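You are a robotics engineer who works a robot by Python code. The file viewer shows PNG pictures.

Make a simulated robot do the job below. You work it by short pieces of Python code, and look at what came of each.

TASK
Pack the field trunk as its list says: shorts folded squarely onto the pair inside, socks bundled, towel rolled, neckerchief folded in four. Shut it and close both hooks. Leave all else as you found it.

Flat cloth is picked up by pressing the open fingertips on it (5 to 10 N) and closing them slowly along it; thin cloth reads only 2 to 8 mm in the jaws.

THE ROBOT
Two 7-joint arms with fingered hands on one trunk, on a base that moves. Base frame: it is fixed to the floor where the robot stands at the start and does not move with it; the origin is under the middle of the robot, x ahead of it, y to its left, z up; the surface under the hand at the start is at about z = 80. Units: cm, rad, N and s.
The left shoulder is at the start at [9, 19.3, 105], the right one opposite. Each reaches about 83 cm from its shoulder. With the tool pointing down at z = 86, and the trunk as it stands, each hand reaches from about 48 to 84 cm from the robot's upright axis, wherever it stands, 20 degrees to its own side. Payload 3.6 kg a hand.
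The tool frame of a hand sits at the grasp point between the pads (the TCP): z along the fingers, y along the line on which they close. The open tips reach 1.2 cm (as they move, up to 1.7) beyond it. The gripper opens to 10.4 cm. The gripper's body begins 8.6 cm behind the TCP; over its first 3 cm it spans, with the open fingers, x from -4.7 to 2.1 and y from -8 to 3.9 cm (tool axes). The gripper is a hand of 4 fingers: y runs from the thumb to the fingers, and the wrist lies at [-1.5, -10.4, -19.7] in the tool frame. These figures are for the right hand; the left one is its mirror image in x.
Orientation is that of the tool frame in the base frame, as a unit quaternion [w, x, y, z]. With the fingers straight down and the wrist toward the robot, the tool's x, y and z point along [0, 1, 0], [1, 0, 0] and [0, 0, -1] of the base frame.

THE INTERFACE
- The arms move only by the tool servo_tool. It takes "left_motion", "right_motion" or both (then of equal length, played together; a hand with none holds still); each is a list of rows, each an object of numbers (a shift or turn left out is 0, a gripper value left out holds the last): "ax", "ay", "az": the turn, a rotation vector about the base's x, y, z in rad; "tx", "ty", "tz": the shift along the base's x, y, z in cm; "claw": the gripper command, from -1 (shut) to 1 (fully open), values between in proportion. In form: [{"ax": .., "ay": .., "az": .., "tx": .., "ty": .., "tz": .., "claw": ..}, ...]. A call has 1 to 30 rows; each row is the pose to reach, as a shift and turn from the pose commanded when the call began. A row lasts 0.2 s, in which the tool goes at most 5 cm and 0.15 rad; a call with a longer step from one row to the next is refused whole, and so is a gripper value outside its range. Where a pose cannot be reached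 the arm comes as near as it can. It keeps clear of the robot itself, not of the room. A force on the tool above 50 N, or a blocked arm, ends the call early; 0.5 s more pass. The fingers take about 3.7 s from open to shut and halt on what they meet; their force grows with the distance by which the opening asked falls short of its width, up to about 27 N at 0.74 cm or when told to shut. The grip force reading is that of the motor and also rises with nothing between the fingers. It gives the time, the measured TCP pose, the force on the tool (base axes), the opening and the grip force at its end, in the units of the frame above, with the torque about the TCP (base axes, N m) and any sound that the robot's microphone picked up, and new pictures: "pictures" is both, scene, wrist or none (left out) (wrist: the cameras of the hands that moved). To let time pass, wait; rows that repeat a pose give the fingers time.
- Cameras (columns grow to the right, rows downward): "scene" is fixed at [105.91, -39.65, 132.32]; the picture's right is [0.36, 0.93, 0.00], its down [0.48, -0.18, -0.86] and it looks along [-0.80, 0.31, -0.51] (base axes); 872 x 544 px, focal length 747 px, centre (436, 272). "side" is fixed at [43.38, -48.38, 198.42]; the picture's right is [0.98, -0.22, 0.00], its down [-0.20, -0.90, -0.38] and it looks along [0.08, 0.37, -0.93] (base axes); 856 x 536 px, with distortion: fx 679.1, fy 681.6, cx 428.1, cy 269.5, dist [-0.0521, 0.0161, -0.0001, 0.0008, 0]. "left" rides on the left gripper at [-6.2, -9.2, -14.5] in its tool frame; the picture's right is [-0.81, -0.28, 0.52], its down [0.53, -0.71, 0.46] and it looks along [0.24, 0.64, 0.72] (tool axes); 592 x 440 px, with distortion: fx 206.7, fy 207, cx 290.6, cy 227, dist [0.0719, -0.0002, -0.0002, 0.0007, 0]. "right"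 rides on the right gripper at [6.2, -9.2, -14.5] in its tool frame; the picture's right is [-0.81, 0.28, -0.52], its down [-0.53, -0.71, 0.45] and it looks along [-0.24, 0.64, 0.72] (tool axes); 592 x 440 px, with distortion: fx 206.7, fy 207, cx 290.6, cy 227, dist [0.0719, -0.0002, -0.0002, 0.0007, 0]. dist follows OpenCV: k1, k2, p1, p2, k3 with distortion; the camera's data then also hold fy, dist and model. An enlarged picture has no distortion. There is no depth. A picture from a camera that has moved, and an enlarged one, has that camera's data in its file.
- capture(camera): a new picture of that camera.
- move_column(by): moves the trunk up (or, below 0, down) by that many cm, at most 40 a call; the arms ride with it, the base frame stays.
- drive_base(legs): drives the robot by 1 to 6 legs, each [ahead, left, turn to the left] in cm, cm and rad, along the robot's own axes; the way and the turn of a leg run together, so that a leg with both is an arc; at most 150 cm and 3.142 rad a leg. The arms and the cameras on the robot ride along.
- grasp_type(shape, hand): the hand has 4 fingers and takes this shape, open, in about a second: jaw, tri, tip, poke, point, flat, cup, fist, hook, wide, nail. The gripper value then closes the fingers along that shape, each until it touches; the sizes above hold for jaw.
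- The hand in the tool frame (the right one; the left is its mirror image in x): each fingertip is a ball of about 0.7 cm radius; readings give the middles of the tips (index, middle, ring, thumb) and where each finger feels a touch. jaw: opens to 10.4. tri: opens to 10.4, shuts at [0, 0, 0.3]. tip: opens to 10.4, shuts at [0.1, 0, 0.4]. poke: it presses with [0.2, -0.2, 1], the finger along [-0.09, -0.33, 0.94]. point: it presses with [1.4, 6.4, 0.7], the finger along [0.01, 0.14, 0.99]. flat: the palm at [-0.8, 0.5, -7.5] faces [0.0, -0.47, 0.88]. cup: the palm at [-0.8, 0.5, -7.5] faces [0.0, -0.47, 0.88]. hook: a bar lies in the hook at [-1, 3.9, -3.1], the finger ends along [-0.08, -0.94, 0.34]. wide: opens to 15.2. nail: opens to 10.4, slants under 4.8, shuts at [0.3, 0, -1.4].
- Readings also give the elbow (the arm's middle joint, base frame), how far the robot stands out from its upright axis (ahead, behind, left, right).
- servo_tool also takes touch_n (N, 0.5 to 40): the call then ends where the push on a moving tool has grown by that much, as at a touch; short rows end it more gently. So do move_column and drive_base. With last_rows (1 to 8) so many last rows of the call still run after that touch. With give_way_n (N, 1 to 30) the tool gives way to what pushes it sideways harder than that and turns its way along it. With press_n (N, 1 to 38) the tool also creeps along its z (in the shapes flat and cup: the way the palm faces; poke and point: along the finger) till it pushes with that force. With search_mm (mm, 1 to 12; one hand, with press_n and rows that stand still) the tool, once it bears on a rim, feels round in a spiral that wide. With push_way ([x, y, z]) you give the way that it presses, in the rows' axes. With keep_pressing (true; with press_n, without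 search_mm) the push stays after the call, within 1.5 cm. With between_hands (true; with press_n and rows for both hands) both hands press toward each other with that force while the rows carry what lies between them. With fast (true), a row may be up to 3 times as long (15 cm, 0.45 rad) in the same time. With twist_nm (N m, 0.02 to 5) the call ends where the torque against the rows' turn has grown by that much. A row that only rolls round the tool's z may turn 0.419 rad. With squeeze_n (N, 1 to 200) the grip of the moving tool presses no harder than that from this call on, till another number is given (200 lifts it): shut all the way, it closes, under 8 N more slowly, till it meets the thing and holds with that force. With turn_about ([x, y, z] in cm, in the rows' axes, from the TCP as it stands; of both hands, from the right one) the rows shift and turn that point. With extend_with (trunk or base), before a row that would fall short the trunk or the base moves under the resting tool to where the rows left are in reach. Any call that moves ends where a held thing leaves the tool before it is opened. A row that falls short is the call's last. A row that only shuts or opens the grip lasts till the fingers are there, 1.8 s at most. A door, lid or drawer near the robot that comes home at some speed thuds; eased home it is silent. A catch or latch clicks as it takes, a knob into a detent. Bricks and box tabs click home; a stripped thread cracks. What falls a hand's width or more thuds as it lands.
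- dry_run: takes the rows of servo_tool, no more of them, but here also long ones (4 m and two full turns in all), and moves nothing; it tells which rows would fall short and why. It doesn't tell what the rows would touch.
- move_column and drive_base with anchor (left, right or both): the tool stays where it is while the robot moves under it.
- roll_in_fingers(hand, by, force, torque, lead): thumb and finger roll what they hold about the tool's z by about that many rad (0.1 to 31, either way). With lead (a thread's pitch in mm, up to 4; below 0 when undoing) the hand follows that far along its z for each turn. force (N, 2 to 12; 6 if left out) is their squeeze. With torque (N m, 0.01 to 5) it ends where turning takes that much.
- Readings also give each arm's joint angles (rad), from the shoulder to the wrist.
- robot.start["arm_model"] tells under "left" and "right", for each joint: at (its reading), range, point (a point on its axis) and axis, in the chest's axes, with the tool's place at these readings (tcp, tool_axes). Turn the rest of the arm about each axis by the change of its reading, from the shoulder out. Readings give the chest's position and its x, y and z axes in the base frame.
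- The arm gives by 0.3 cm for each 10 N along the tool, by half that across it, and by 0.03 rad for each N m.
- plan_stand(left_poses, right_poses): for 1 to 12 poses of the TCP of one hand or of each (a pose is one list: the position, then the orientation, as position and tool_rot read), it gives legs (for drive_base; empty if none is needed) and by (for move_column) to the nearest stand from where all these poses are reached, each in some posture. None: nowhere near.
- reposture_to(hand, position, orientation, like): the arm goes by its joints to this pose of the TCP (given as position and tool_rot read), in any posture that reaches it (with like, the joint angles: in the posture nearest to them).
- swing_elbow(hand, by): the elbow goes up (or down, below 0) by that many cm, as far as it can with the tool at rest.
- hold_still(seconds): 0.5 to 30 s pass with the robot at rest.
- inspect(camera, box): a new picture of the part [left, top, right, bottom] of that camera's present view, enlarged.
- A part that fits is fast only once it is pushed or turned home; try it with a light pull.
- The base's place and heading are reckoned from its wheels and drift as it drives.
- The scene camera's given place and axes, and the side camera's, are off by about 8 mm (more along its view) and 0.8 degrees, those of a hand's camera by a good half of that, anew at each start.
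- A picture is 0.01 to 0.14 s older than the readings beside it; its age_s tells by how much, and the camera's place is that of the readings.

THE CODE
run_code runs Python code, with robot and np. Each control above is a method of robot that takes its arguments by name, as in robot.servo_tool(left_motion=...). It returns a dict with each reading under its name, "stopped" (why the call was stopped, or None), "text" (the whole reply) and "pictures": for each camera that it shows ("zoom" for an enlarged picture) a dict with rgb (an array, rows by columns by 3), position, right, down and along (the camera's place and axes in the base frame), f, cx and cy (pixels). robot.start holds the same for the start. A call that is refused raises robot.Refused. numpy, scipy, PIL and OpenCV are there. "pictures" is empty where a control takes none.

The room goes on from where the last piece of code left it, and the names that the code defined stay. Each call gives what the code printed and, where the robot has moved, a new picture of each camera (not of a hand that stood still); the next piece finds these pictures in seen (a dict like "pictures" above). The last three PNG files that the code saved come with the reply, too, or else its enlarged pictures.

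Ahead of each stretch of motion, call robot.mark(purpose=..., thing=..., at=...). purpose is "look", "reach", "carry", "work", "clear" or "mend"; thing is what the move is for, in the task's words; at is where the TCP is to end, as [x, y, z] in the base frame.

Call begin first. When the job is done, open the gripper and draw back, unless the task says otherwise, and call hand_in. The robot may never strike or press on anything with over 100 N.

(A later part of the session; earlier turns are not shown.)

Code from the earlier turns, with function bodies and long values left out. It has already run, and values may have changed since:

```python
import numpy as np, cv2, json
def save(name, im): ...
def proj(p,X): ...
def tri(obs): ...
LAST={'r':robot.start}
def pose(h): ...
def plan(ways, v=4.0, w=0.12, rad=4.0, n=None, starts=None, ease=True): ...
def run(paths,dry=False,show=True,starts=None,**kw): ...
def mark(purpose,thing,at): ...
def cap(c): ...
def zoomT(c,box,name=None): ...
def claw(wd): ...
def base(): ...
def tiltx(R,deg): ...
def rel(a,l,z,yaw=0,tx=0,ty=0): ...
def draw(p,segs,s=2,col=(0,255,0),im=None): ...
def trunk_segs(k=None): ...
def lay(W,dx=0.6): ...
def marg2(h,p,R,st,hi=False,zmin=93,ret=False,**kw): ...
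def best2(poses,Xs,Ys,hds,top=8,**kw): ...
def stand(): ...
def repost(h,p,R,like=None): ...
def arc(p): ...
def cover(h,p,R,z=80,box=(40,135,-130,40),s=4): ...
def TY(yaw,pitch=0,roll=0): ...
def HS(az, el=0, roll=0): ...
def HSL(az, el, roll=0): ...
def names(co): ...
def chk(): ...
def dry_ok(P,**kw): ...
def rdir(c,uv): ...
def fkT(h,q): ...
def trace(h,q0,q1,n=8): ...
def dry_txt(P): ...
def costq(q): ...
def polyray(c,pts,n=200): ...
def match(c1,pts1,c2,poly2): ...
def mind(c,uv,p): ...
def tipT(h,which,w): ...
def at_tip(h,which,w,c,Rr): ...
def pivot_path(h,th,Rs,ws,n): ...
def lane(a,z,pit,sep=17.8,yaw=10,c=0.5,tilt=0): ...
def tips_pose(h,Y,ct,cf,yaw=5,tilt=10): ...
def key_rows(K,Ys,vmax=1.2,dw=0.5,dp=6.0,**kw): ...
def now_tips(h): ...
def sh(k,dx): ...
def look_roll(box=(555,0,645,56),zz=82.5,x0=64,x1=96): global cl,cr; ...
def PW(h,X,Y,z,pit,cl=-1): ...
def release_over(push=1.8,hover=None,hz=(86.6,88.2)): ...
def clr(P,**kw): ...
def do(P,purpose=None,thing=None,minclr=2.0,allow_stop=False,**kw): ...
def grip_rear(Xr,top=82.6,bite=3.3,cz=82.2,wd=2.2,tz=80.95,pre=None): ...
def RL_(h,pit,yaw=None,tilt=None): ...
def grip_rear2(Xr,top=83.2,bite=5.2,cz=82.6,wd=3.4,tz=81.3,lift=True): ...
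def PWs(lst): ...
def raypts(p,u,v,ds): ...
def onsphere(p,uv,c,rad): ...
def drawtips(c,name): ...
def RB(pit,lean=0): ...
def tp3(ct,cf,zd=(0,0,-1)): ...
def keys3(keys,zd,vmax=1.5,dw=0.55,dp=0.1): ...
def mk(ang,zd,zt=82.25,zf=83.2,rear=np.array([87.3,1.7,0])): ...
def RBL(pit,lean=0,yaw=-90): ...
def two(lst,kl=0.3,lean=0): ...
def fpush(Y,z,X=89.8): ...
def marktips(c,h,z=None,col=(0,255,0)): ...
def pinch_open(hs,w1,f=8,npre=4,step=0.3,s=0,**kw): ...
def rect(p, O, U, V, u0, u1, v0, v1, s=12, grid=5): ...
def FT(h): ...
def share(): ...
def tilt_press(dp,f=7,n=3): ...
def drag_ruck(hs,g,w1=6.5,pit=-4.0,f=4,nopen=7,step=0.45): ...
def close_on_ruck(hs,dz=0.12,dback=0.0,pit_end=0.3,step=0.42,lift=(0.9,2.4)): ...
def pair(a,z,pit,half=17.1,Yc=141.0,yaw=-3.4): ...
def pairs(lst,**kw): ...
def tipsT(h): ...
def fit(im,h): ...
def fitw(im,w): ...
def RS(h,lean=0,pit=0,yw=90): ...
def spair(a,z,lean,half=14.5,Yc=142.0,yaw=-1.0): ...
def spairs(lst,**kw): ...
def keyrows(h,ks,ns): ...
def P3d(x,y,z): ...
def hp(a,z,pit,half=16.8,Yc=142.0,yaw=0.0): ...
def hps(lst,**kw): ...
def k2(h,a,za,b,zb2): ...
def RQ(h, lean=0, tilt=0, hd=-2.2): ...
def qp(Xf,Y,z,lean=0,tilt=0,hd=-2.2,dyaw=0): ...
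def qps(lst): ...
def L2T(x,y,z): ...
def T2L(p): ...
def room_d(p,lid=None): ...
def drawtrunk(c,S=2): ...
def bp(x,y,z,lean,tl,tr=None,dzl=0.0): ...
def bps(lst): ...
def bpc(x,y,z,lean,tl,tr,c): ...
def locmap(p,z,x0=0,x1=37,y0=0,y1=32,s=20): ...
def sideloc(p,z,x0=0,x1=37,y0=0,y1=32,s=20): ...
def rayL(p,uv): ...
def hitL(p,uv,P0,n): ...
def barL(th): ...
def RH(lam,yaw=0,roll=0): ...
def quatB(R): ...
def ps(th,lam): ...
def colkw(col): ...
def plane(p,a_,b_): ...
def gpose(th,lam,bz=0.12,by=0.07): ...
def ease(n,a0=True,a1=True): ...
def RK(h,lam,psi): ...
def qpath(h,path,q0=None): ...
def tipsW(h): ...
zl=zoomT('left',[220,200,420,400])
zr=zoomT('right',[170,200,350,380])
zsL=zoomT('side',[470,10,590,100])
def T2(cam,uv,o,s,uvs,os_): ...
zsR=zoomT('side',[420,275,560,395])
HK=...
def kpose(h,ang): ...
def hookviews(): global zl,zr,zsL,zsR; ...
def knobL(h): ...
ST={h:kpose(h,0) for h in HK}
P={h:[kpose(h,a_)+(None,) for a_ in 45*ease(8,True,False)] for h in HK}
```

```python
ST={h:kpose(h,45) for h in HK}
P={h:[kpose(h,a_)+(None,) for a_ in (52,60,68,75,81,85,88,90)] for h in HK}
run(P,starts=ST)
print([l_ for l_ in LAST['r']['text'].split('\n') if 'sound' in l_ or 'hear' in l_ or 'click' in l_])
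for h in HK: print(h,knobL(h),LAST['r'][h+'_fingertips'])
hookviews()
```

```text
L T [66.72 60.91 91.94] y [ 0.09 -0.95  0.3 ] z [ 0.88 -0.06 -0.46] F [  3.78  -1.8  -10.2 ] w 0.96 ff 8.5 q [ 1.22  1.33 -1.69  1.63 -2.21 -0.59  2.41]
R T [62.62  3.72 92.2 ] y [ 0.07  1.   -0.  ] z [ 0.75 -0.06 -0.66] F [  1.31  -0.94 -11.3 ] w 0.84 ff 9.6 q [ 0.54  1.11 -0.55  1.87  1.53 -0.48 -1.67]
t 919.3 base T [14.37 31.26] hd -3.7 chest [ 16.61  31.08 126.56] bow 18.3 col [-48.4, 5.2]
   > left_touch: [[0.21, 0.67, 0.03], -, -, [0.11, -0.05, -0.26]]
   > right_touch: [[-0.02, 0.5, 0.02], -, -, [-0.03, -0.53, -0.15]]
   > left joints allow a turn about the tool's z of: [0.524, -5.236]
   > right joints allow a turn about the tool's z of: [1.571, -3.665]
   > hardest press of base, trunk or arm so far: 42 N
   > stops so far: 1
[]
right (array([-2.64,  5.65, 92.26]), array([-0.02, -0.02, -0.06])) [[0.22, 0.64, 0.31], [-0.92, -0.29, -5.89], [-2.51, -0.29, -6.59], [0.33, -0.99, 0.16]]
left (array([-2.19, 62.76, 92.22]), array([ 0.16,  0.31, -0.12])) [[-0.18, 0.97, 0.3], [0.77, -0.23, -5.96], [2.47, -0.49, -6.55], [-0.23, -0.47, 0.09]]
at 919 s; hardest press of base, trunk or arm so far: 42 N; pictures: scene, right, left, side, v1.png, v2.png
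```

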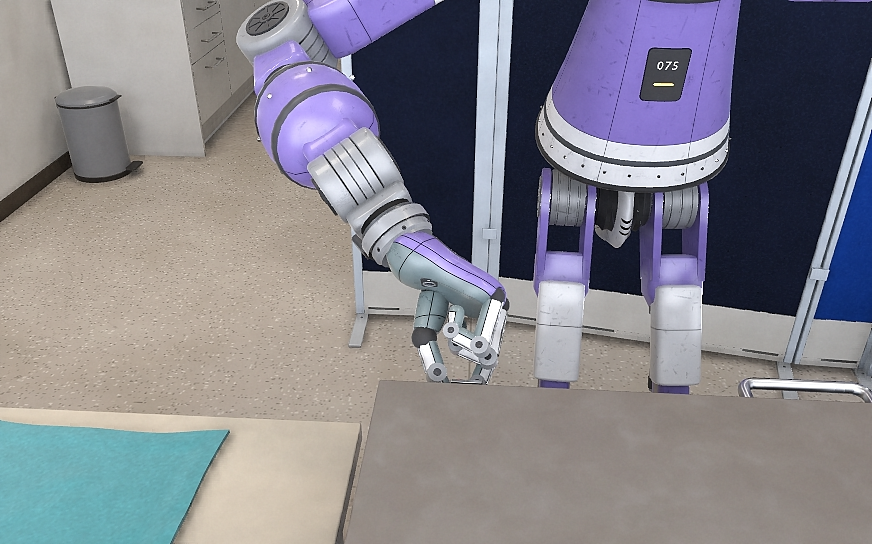

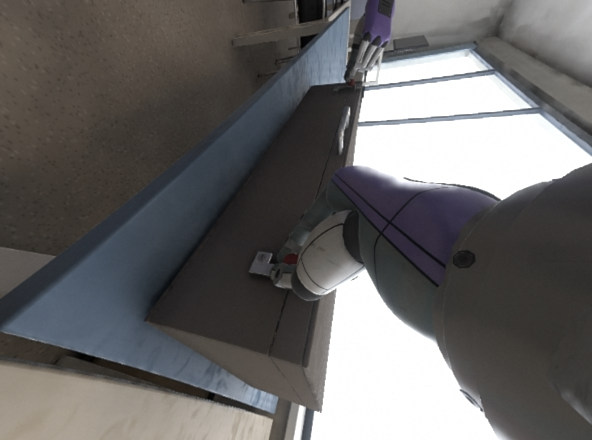

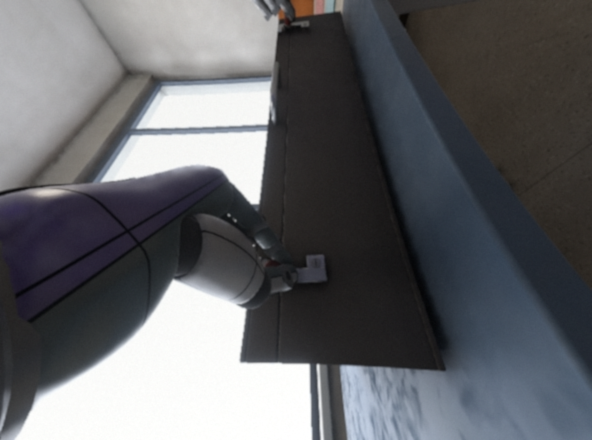

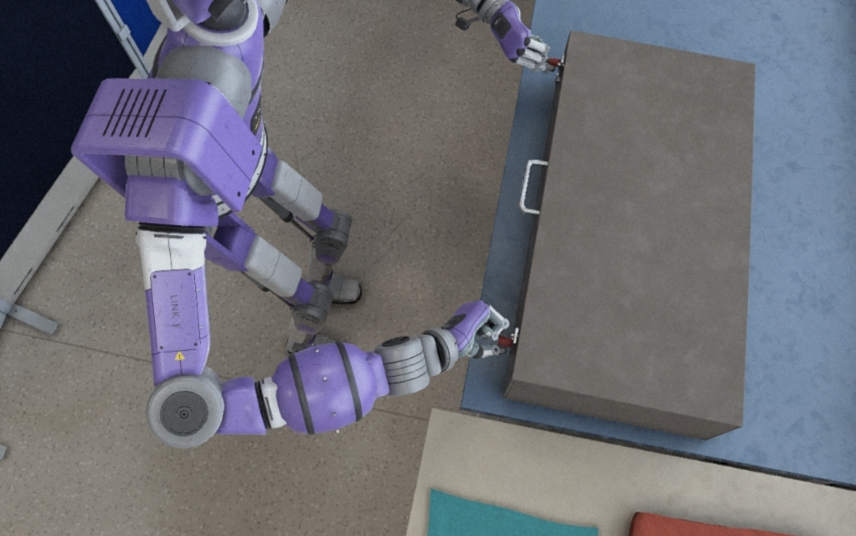

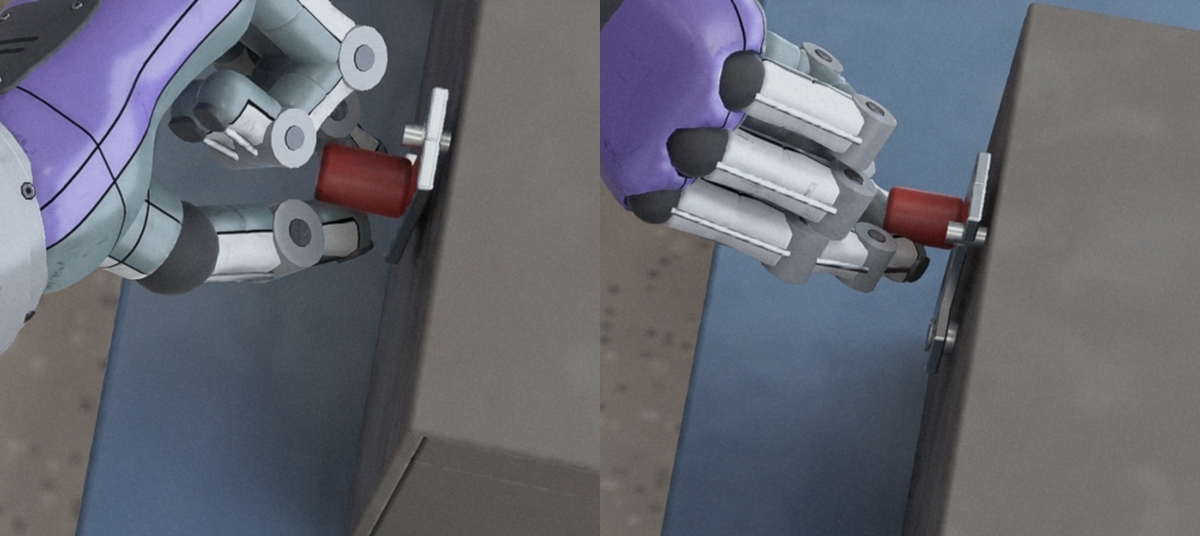

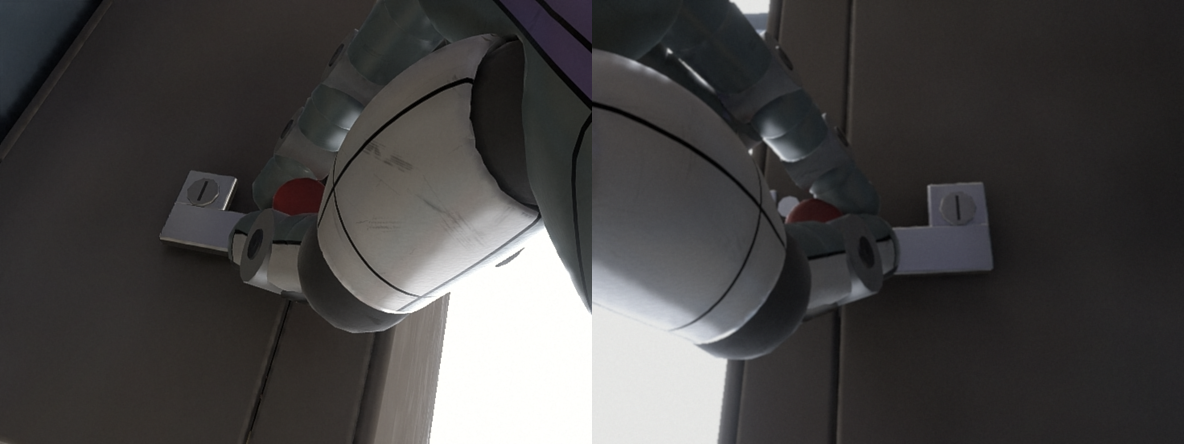

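```python
ST={h:kpose(h,90) for h in HK}
dy=L2T(0,1,0)-L2T(0,0,0)
def off(h,inw,dz): return (ST[h][0]-HK[h]['sg']*dy*inw+np.array([0,0,dz]),ST[h][1],None)
P={h:[off(h,0.05,-0.25),off(h,0.15,-0.55),off(h,0.3,-0.8),off(h,0.4,-0.9),off(h,0.4,-0.9)] for h in HK}
run(P,starts=ST); ST={h:P[h][-1][:2] for h in HK}
print([l_ for l_ in LAST['r']['text'].split('\n') if 'sound' in l_ or 'hear' in l_ or 'click' in l_])
for h in HK: print(h,knobL(h),LAST['r'][h+'_fingertips'])
hookviews()
```

```text
L T [66.64 60.56 91.46] y [ 0.09 -0.95  0.3 ] z [ 0.89 -0.06 -0.46] F [ 0.55  1.46 -4.2 ] w 0.96 ff 9.1 q [ 1.2   1.31 -1.68  1.61 -2.19 -0.6   2.38]
R T [62.56  4.04 91.62] y [0.07 1.   0.  ] z [ 0.76 -0.05 -0.65] F [-0.99 -4.84 -5.  ] w 0.67 ff 9.5 q [ 0.53  1.09 -0.56  1.86  1.52 -0.47 -1.67]
t 920.6 base T [14.37 31.27] hd -3.6 chest [ 16.46  31.09 126.57] bow 18.2 col [-48.4, 5.2]
   > right_touch: [[-0.11, 0.19, -0.05], -, -, [-0.01, -0.85, -0.41]]
   > left joints allow a turn about the tool's z of: [0.873, -5.411]
   > right joints allow a turn about the tool's z of: [1.571, -3.665]
   > hardest press of base, trunk or arm so far: 42 N
   > stops so far: 1
[]
right (array([-2.82,  5.65, 91.81]), array([-0.06, -0.33, -0.23])) [[0.2, 0.4, 0.3], [-0.92, -0.29, -5.89], [-2.51, -0.29, -6.59], [0.17, -1.17, 0.17]]
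left (None, None) [[-0.21, 0.7, 0.14], [0.77, -0.23, -5.96], [2.47, -0.49, -6.55], [-0.23, -0.47, 0.09]]
at 921 s; hardest press of base, trunk or arm so far: 42 N; pictures: scene, right, left, side, v1.png, v2.png
```

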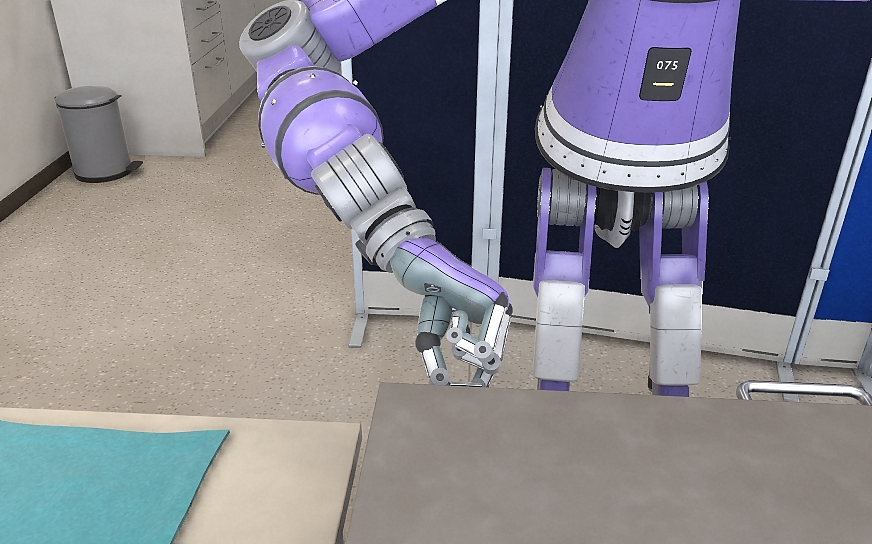

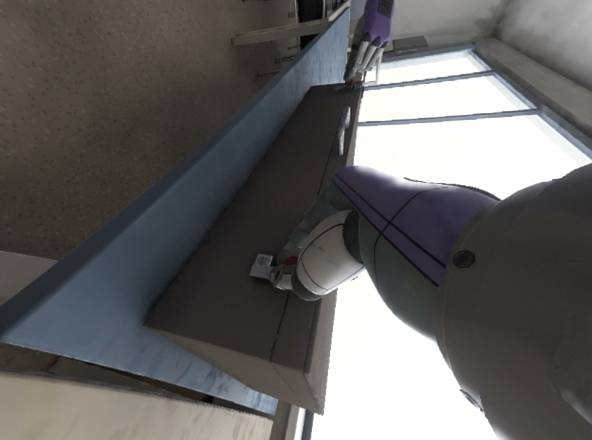

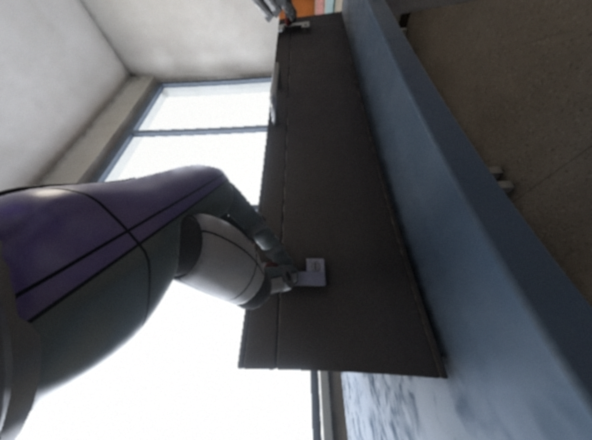

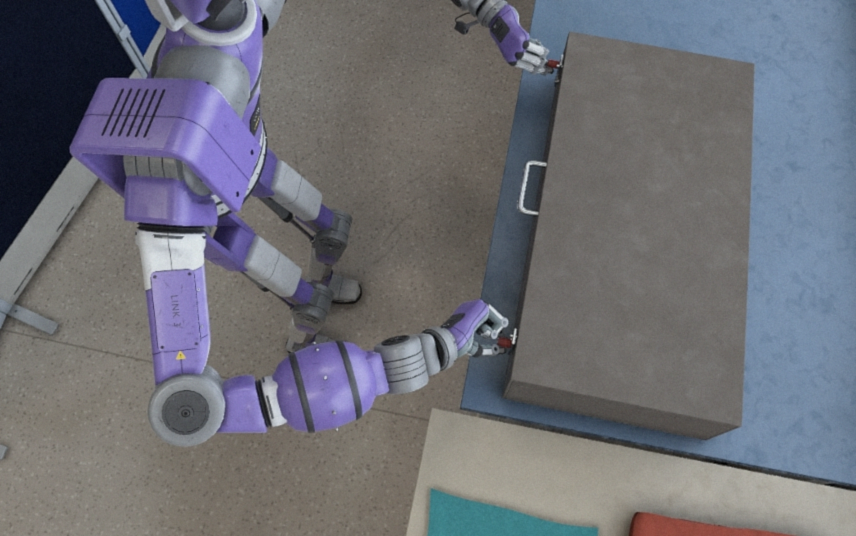

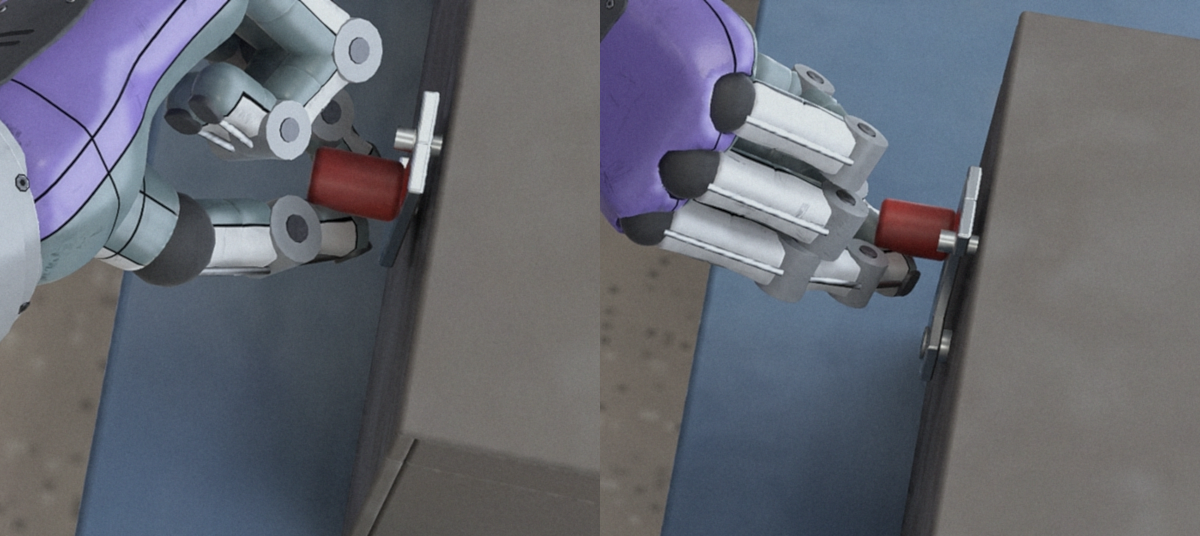

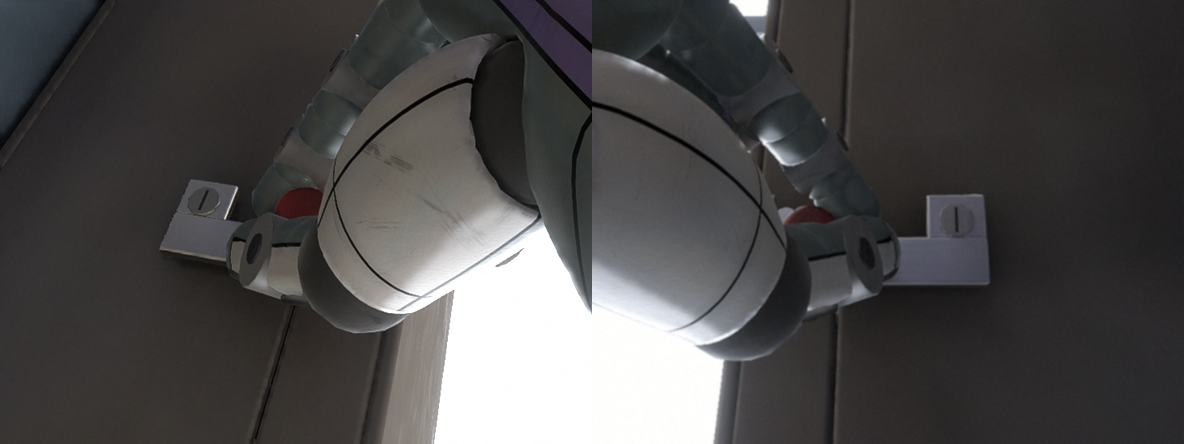

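```python
mark('clear','both hooks',ST['right'][0]-ST['right'][1][:,2]*12)
P={h:[(ST[h][0],ST[h][1],claw(3.6))]*5 for h in HK}
run(P,starts=ST,squeeze_n=200,show=False)
print(LAST['r']['stopped'],[LAST['r'][h+'_gripper_width'] for h in HK],[LAST['r'].get(h+'_touch') for h in HK])
assert all(LAST['r'][h+'_gripper_width']>2.6 for h in HK)
W={h:[(pose(h)[0]-HK[h]['R'][:,2]*3.5,None,claw(4.5)),(pose(h)[0]-HK[h]['R'][:,2]*11,None,1)] for h in HK}
P=plan(W,v=1.3,rad=1)
print(clr(P))
do(P,minclr=2.0,allow_stop=True)
zsR=zoomT('side',[470,305,550,385]); zsL=zoomT('side',[520,30,600,110])
save('v1.png',np.hstack([zsR['rgb'][:,130:730],zsL['rgb'][:,130:730]])[:536])
```

```text
None [3.77, 3.67] [None, None]
(4.9, "right least clearance (np.float64(4.9), 'knuck', 'lid', 0) joint margin 0.25 end q [ 0.24  1.58 -0.44  2.26  1.3  -0.15 -1.17]\nleft least clearance (np.float64(5.4), 'knuck', 'lid', 0) joint margin 0.51 end q [ 1.14  1.64 -1.71  2.   -2.13 -0.63  2.22]\n")
L T [56.74 61.15 96.58] y [ 0.09 -0.95  0.3 ] z [ 0.89 -0.06 -0.45] F [ 0.05  0.13 -0.1 ] w 9.31 ff 0.0 q [ 1.11  1.64 -1.68  2.01 -2.11 -0.63  2.21]
R T [54.14  4.76 98.91] y [ 0.07  1.   -0.  ] z [ 0.76 -0.05 -0.65] F [ 0.03 -0.31  0.1 ] w 9.17 ff 0.1 q [ 0.25  1.59 -0.45  2.27  1.3  -0.15 -1.17]
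t 925.9 base T [14.38 31.27] hd -3.6 chest [ 16.4   31.12 126.57] bow 18.2 col [-48.4, 5.2]
   > left joints allow a turn about the tool's z of: [0.524, -4.538]
   > right joints allow a turn about the tool's z of: [0.0, -3.316]
   > hardest press of base, trunk or arm so far: 42 N
   > stops so far: 1
at 927 s; hardest press of base, trunk or arm so far: 42 N; pictures: scene, right, left, side, v1.png
```

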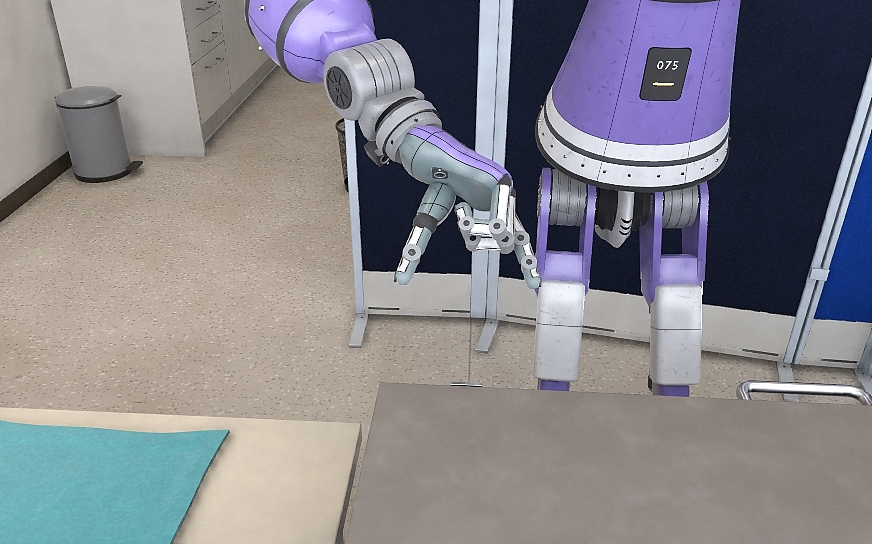

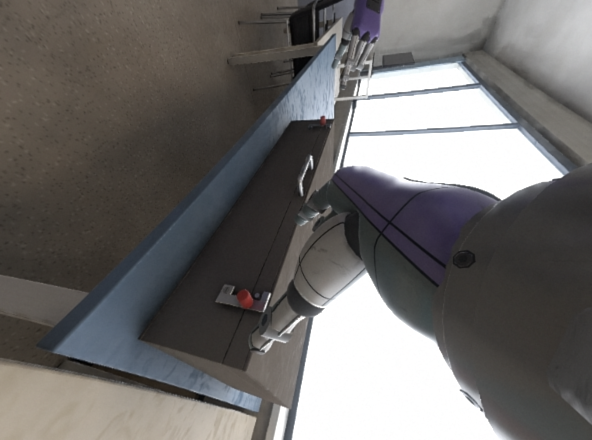

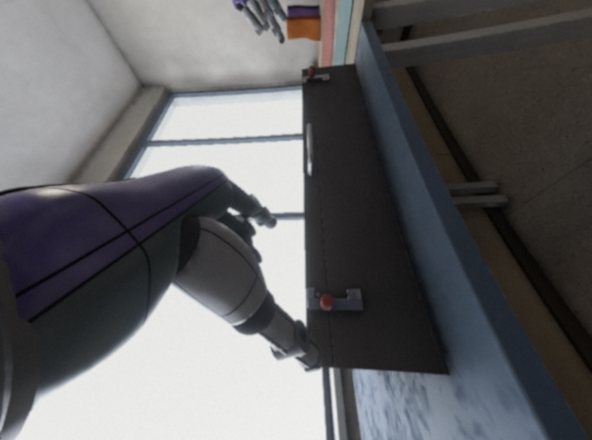

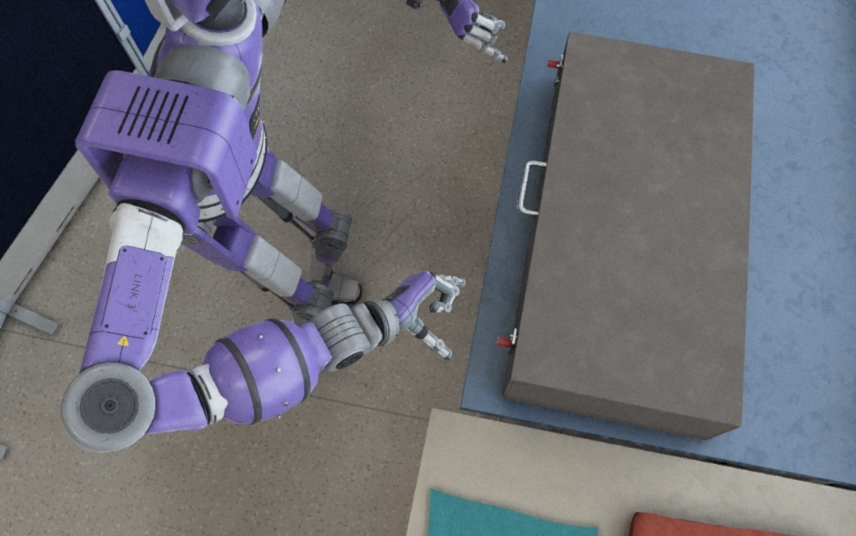

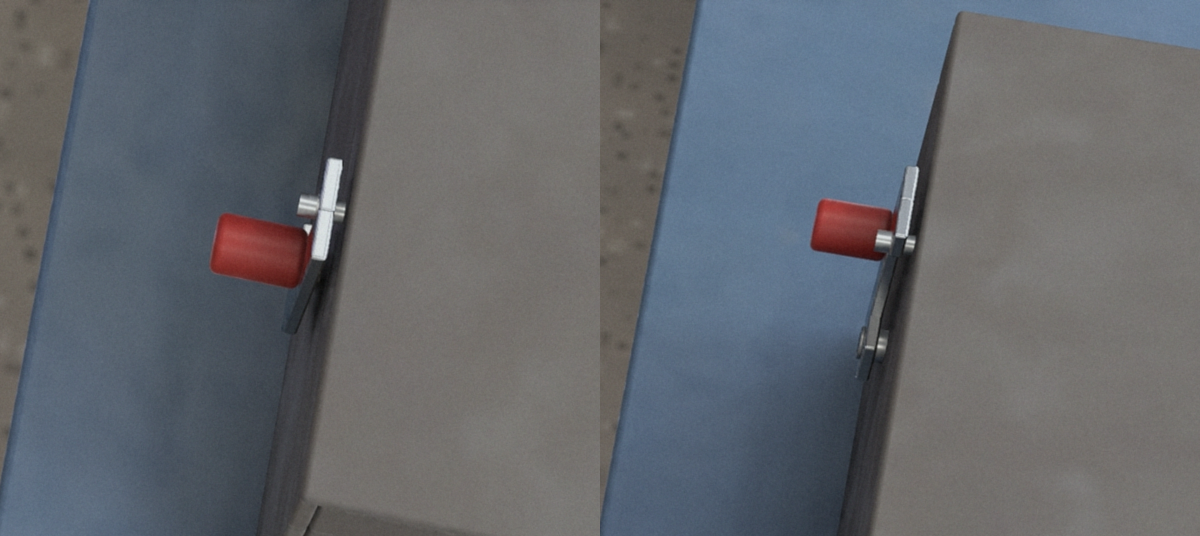

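```python
zr=zoomT('right',[195,260,295,335]); zl=zoomT('left',[285,262,385,337])
def front(p,y0,y1,x):
    O=L2T(x,0,0); U=L2T(x,-1,0)-O
    im=rect(p,O,U,np.array([0,0,1.]),-y1,-y0,85,97,s=40,grid=0); return np.clip(im.astype(float)*1.8,0,255).astype(np.uint8)
save('v1.png',np.hstack([front(zl,56,68,-0.9),front(zr,1,13,-1.2)]))
st=robot.start['pictures']; print(list(st))
now=cap('side')
save('v2.png',np.vstack([st['side']['rgb'],now['rgb']]) if 'side' in st else now['rgb'])
```

```text
['scene', 'right', 'left', 'side']
at 930 s; hardest press of base, trunk or arm so far: 42 N; pictures: v1.png, v2.png
```

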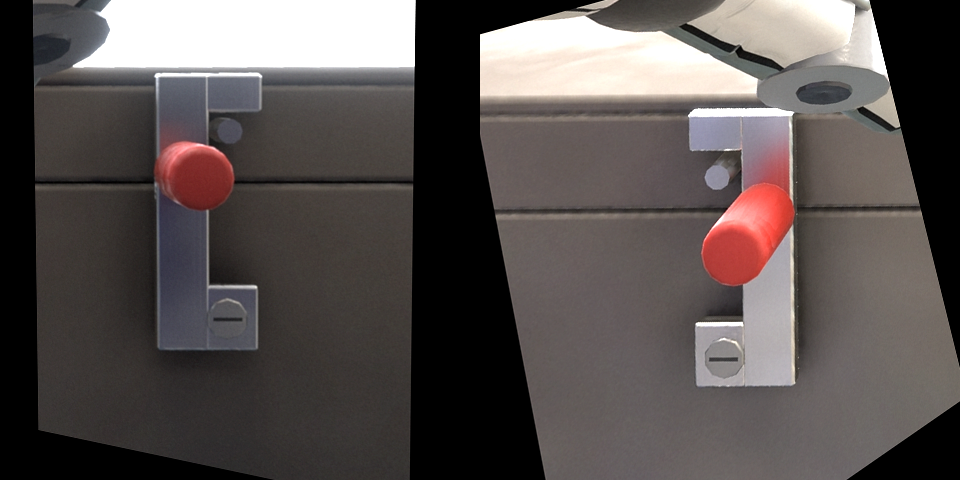

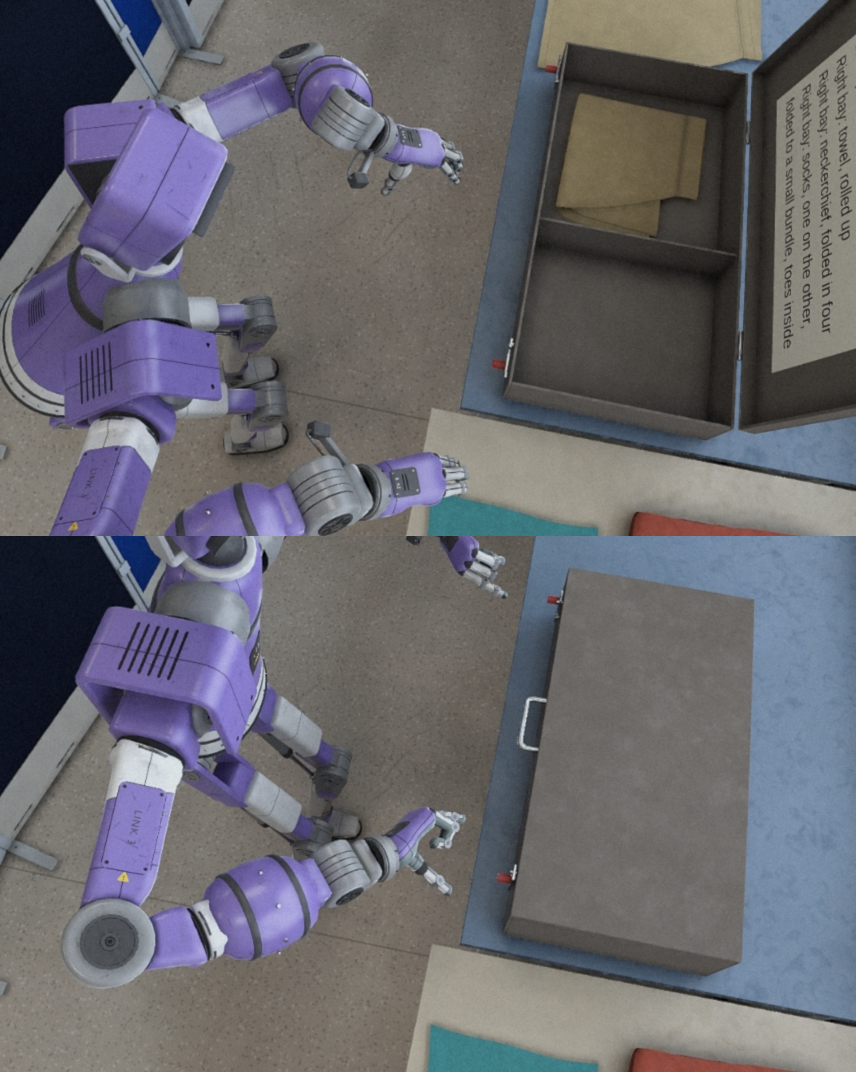

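Request:
hand_in()

```text
Handed in.
```

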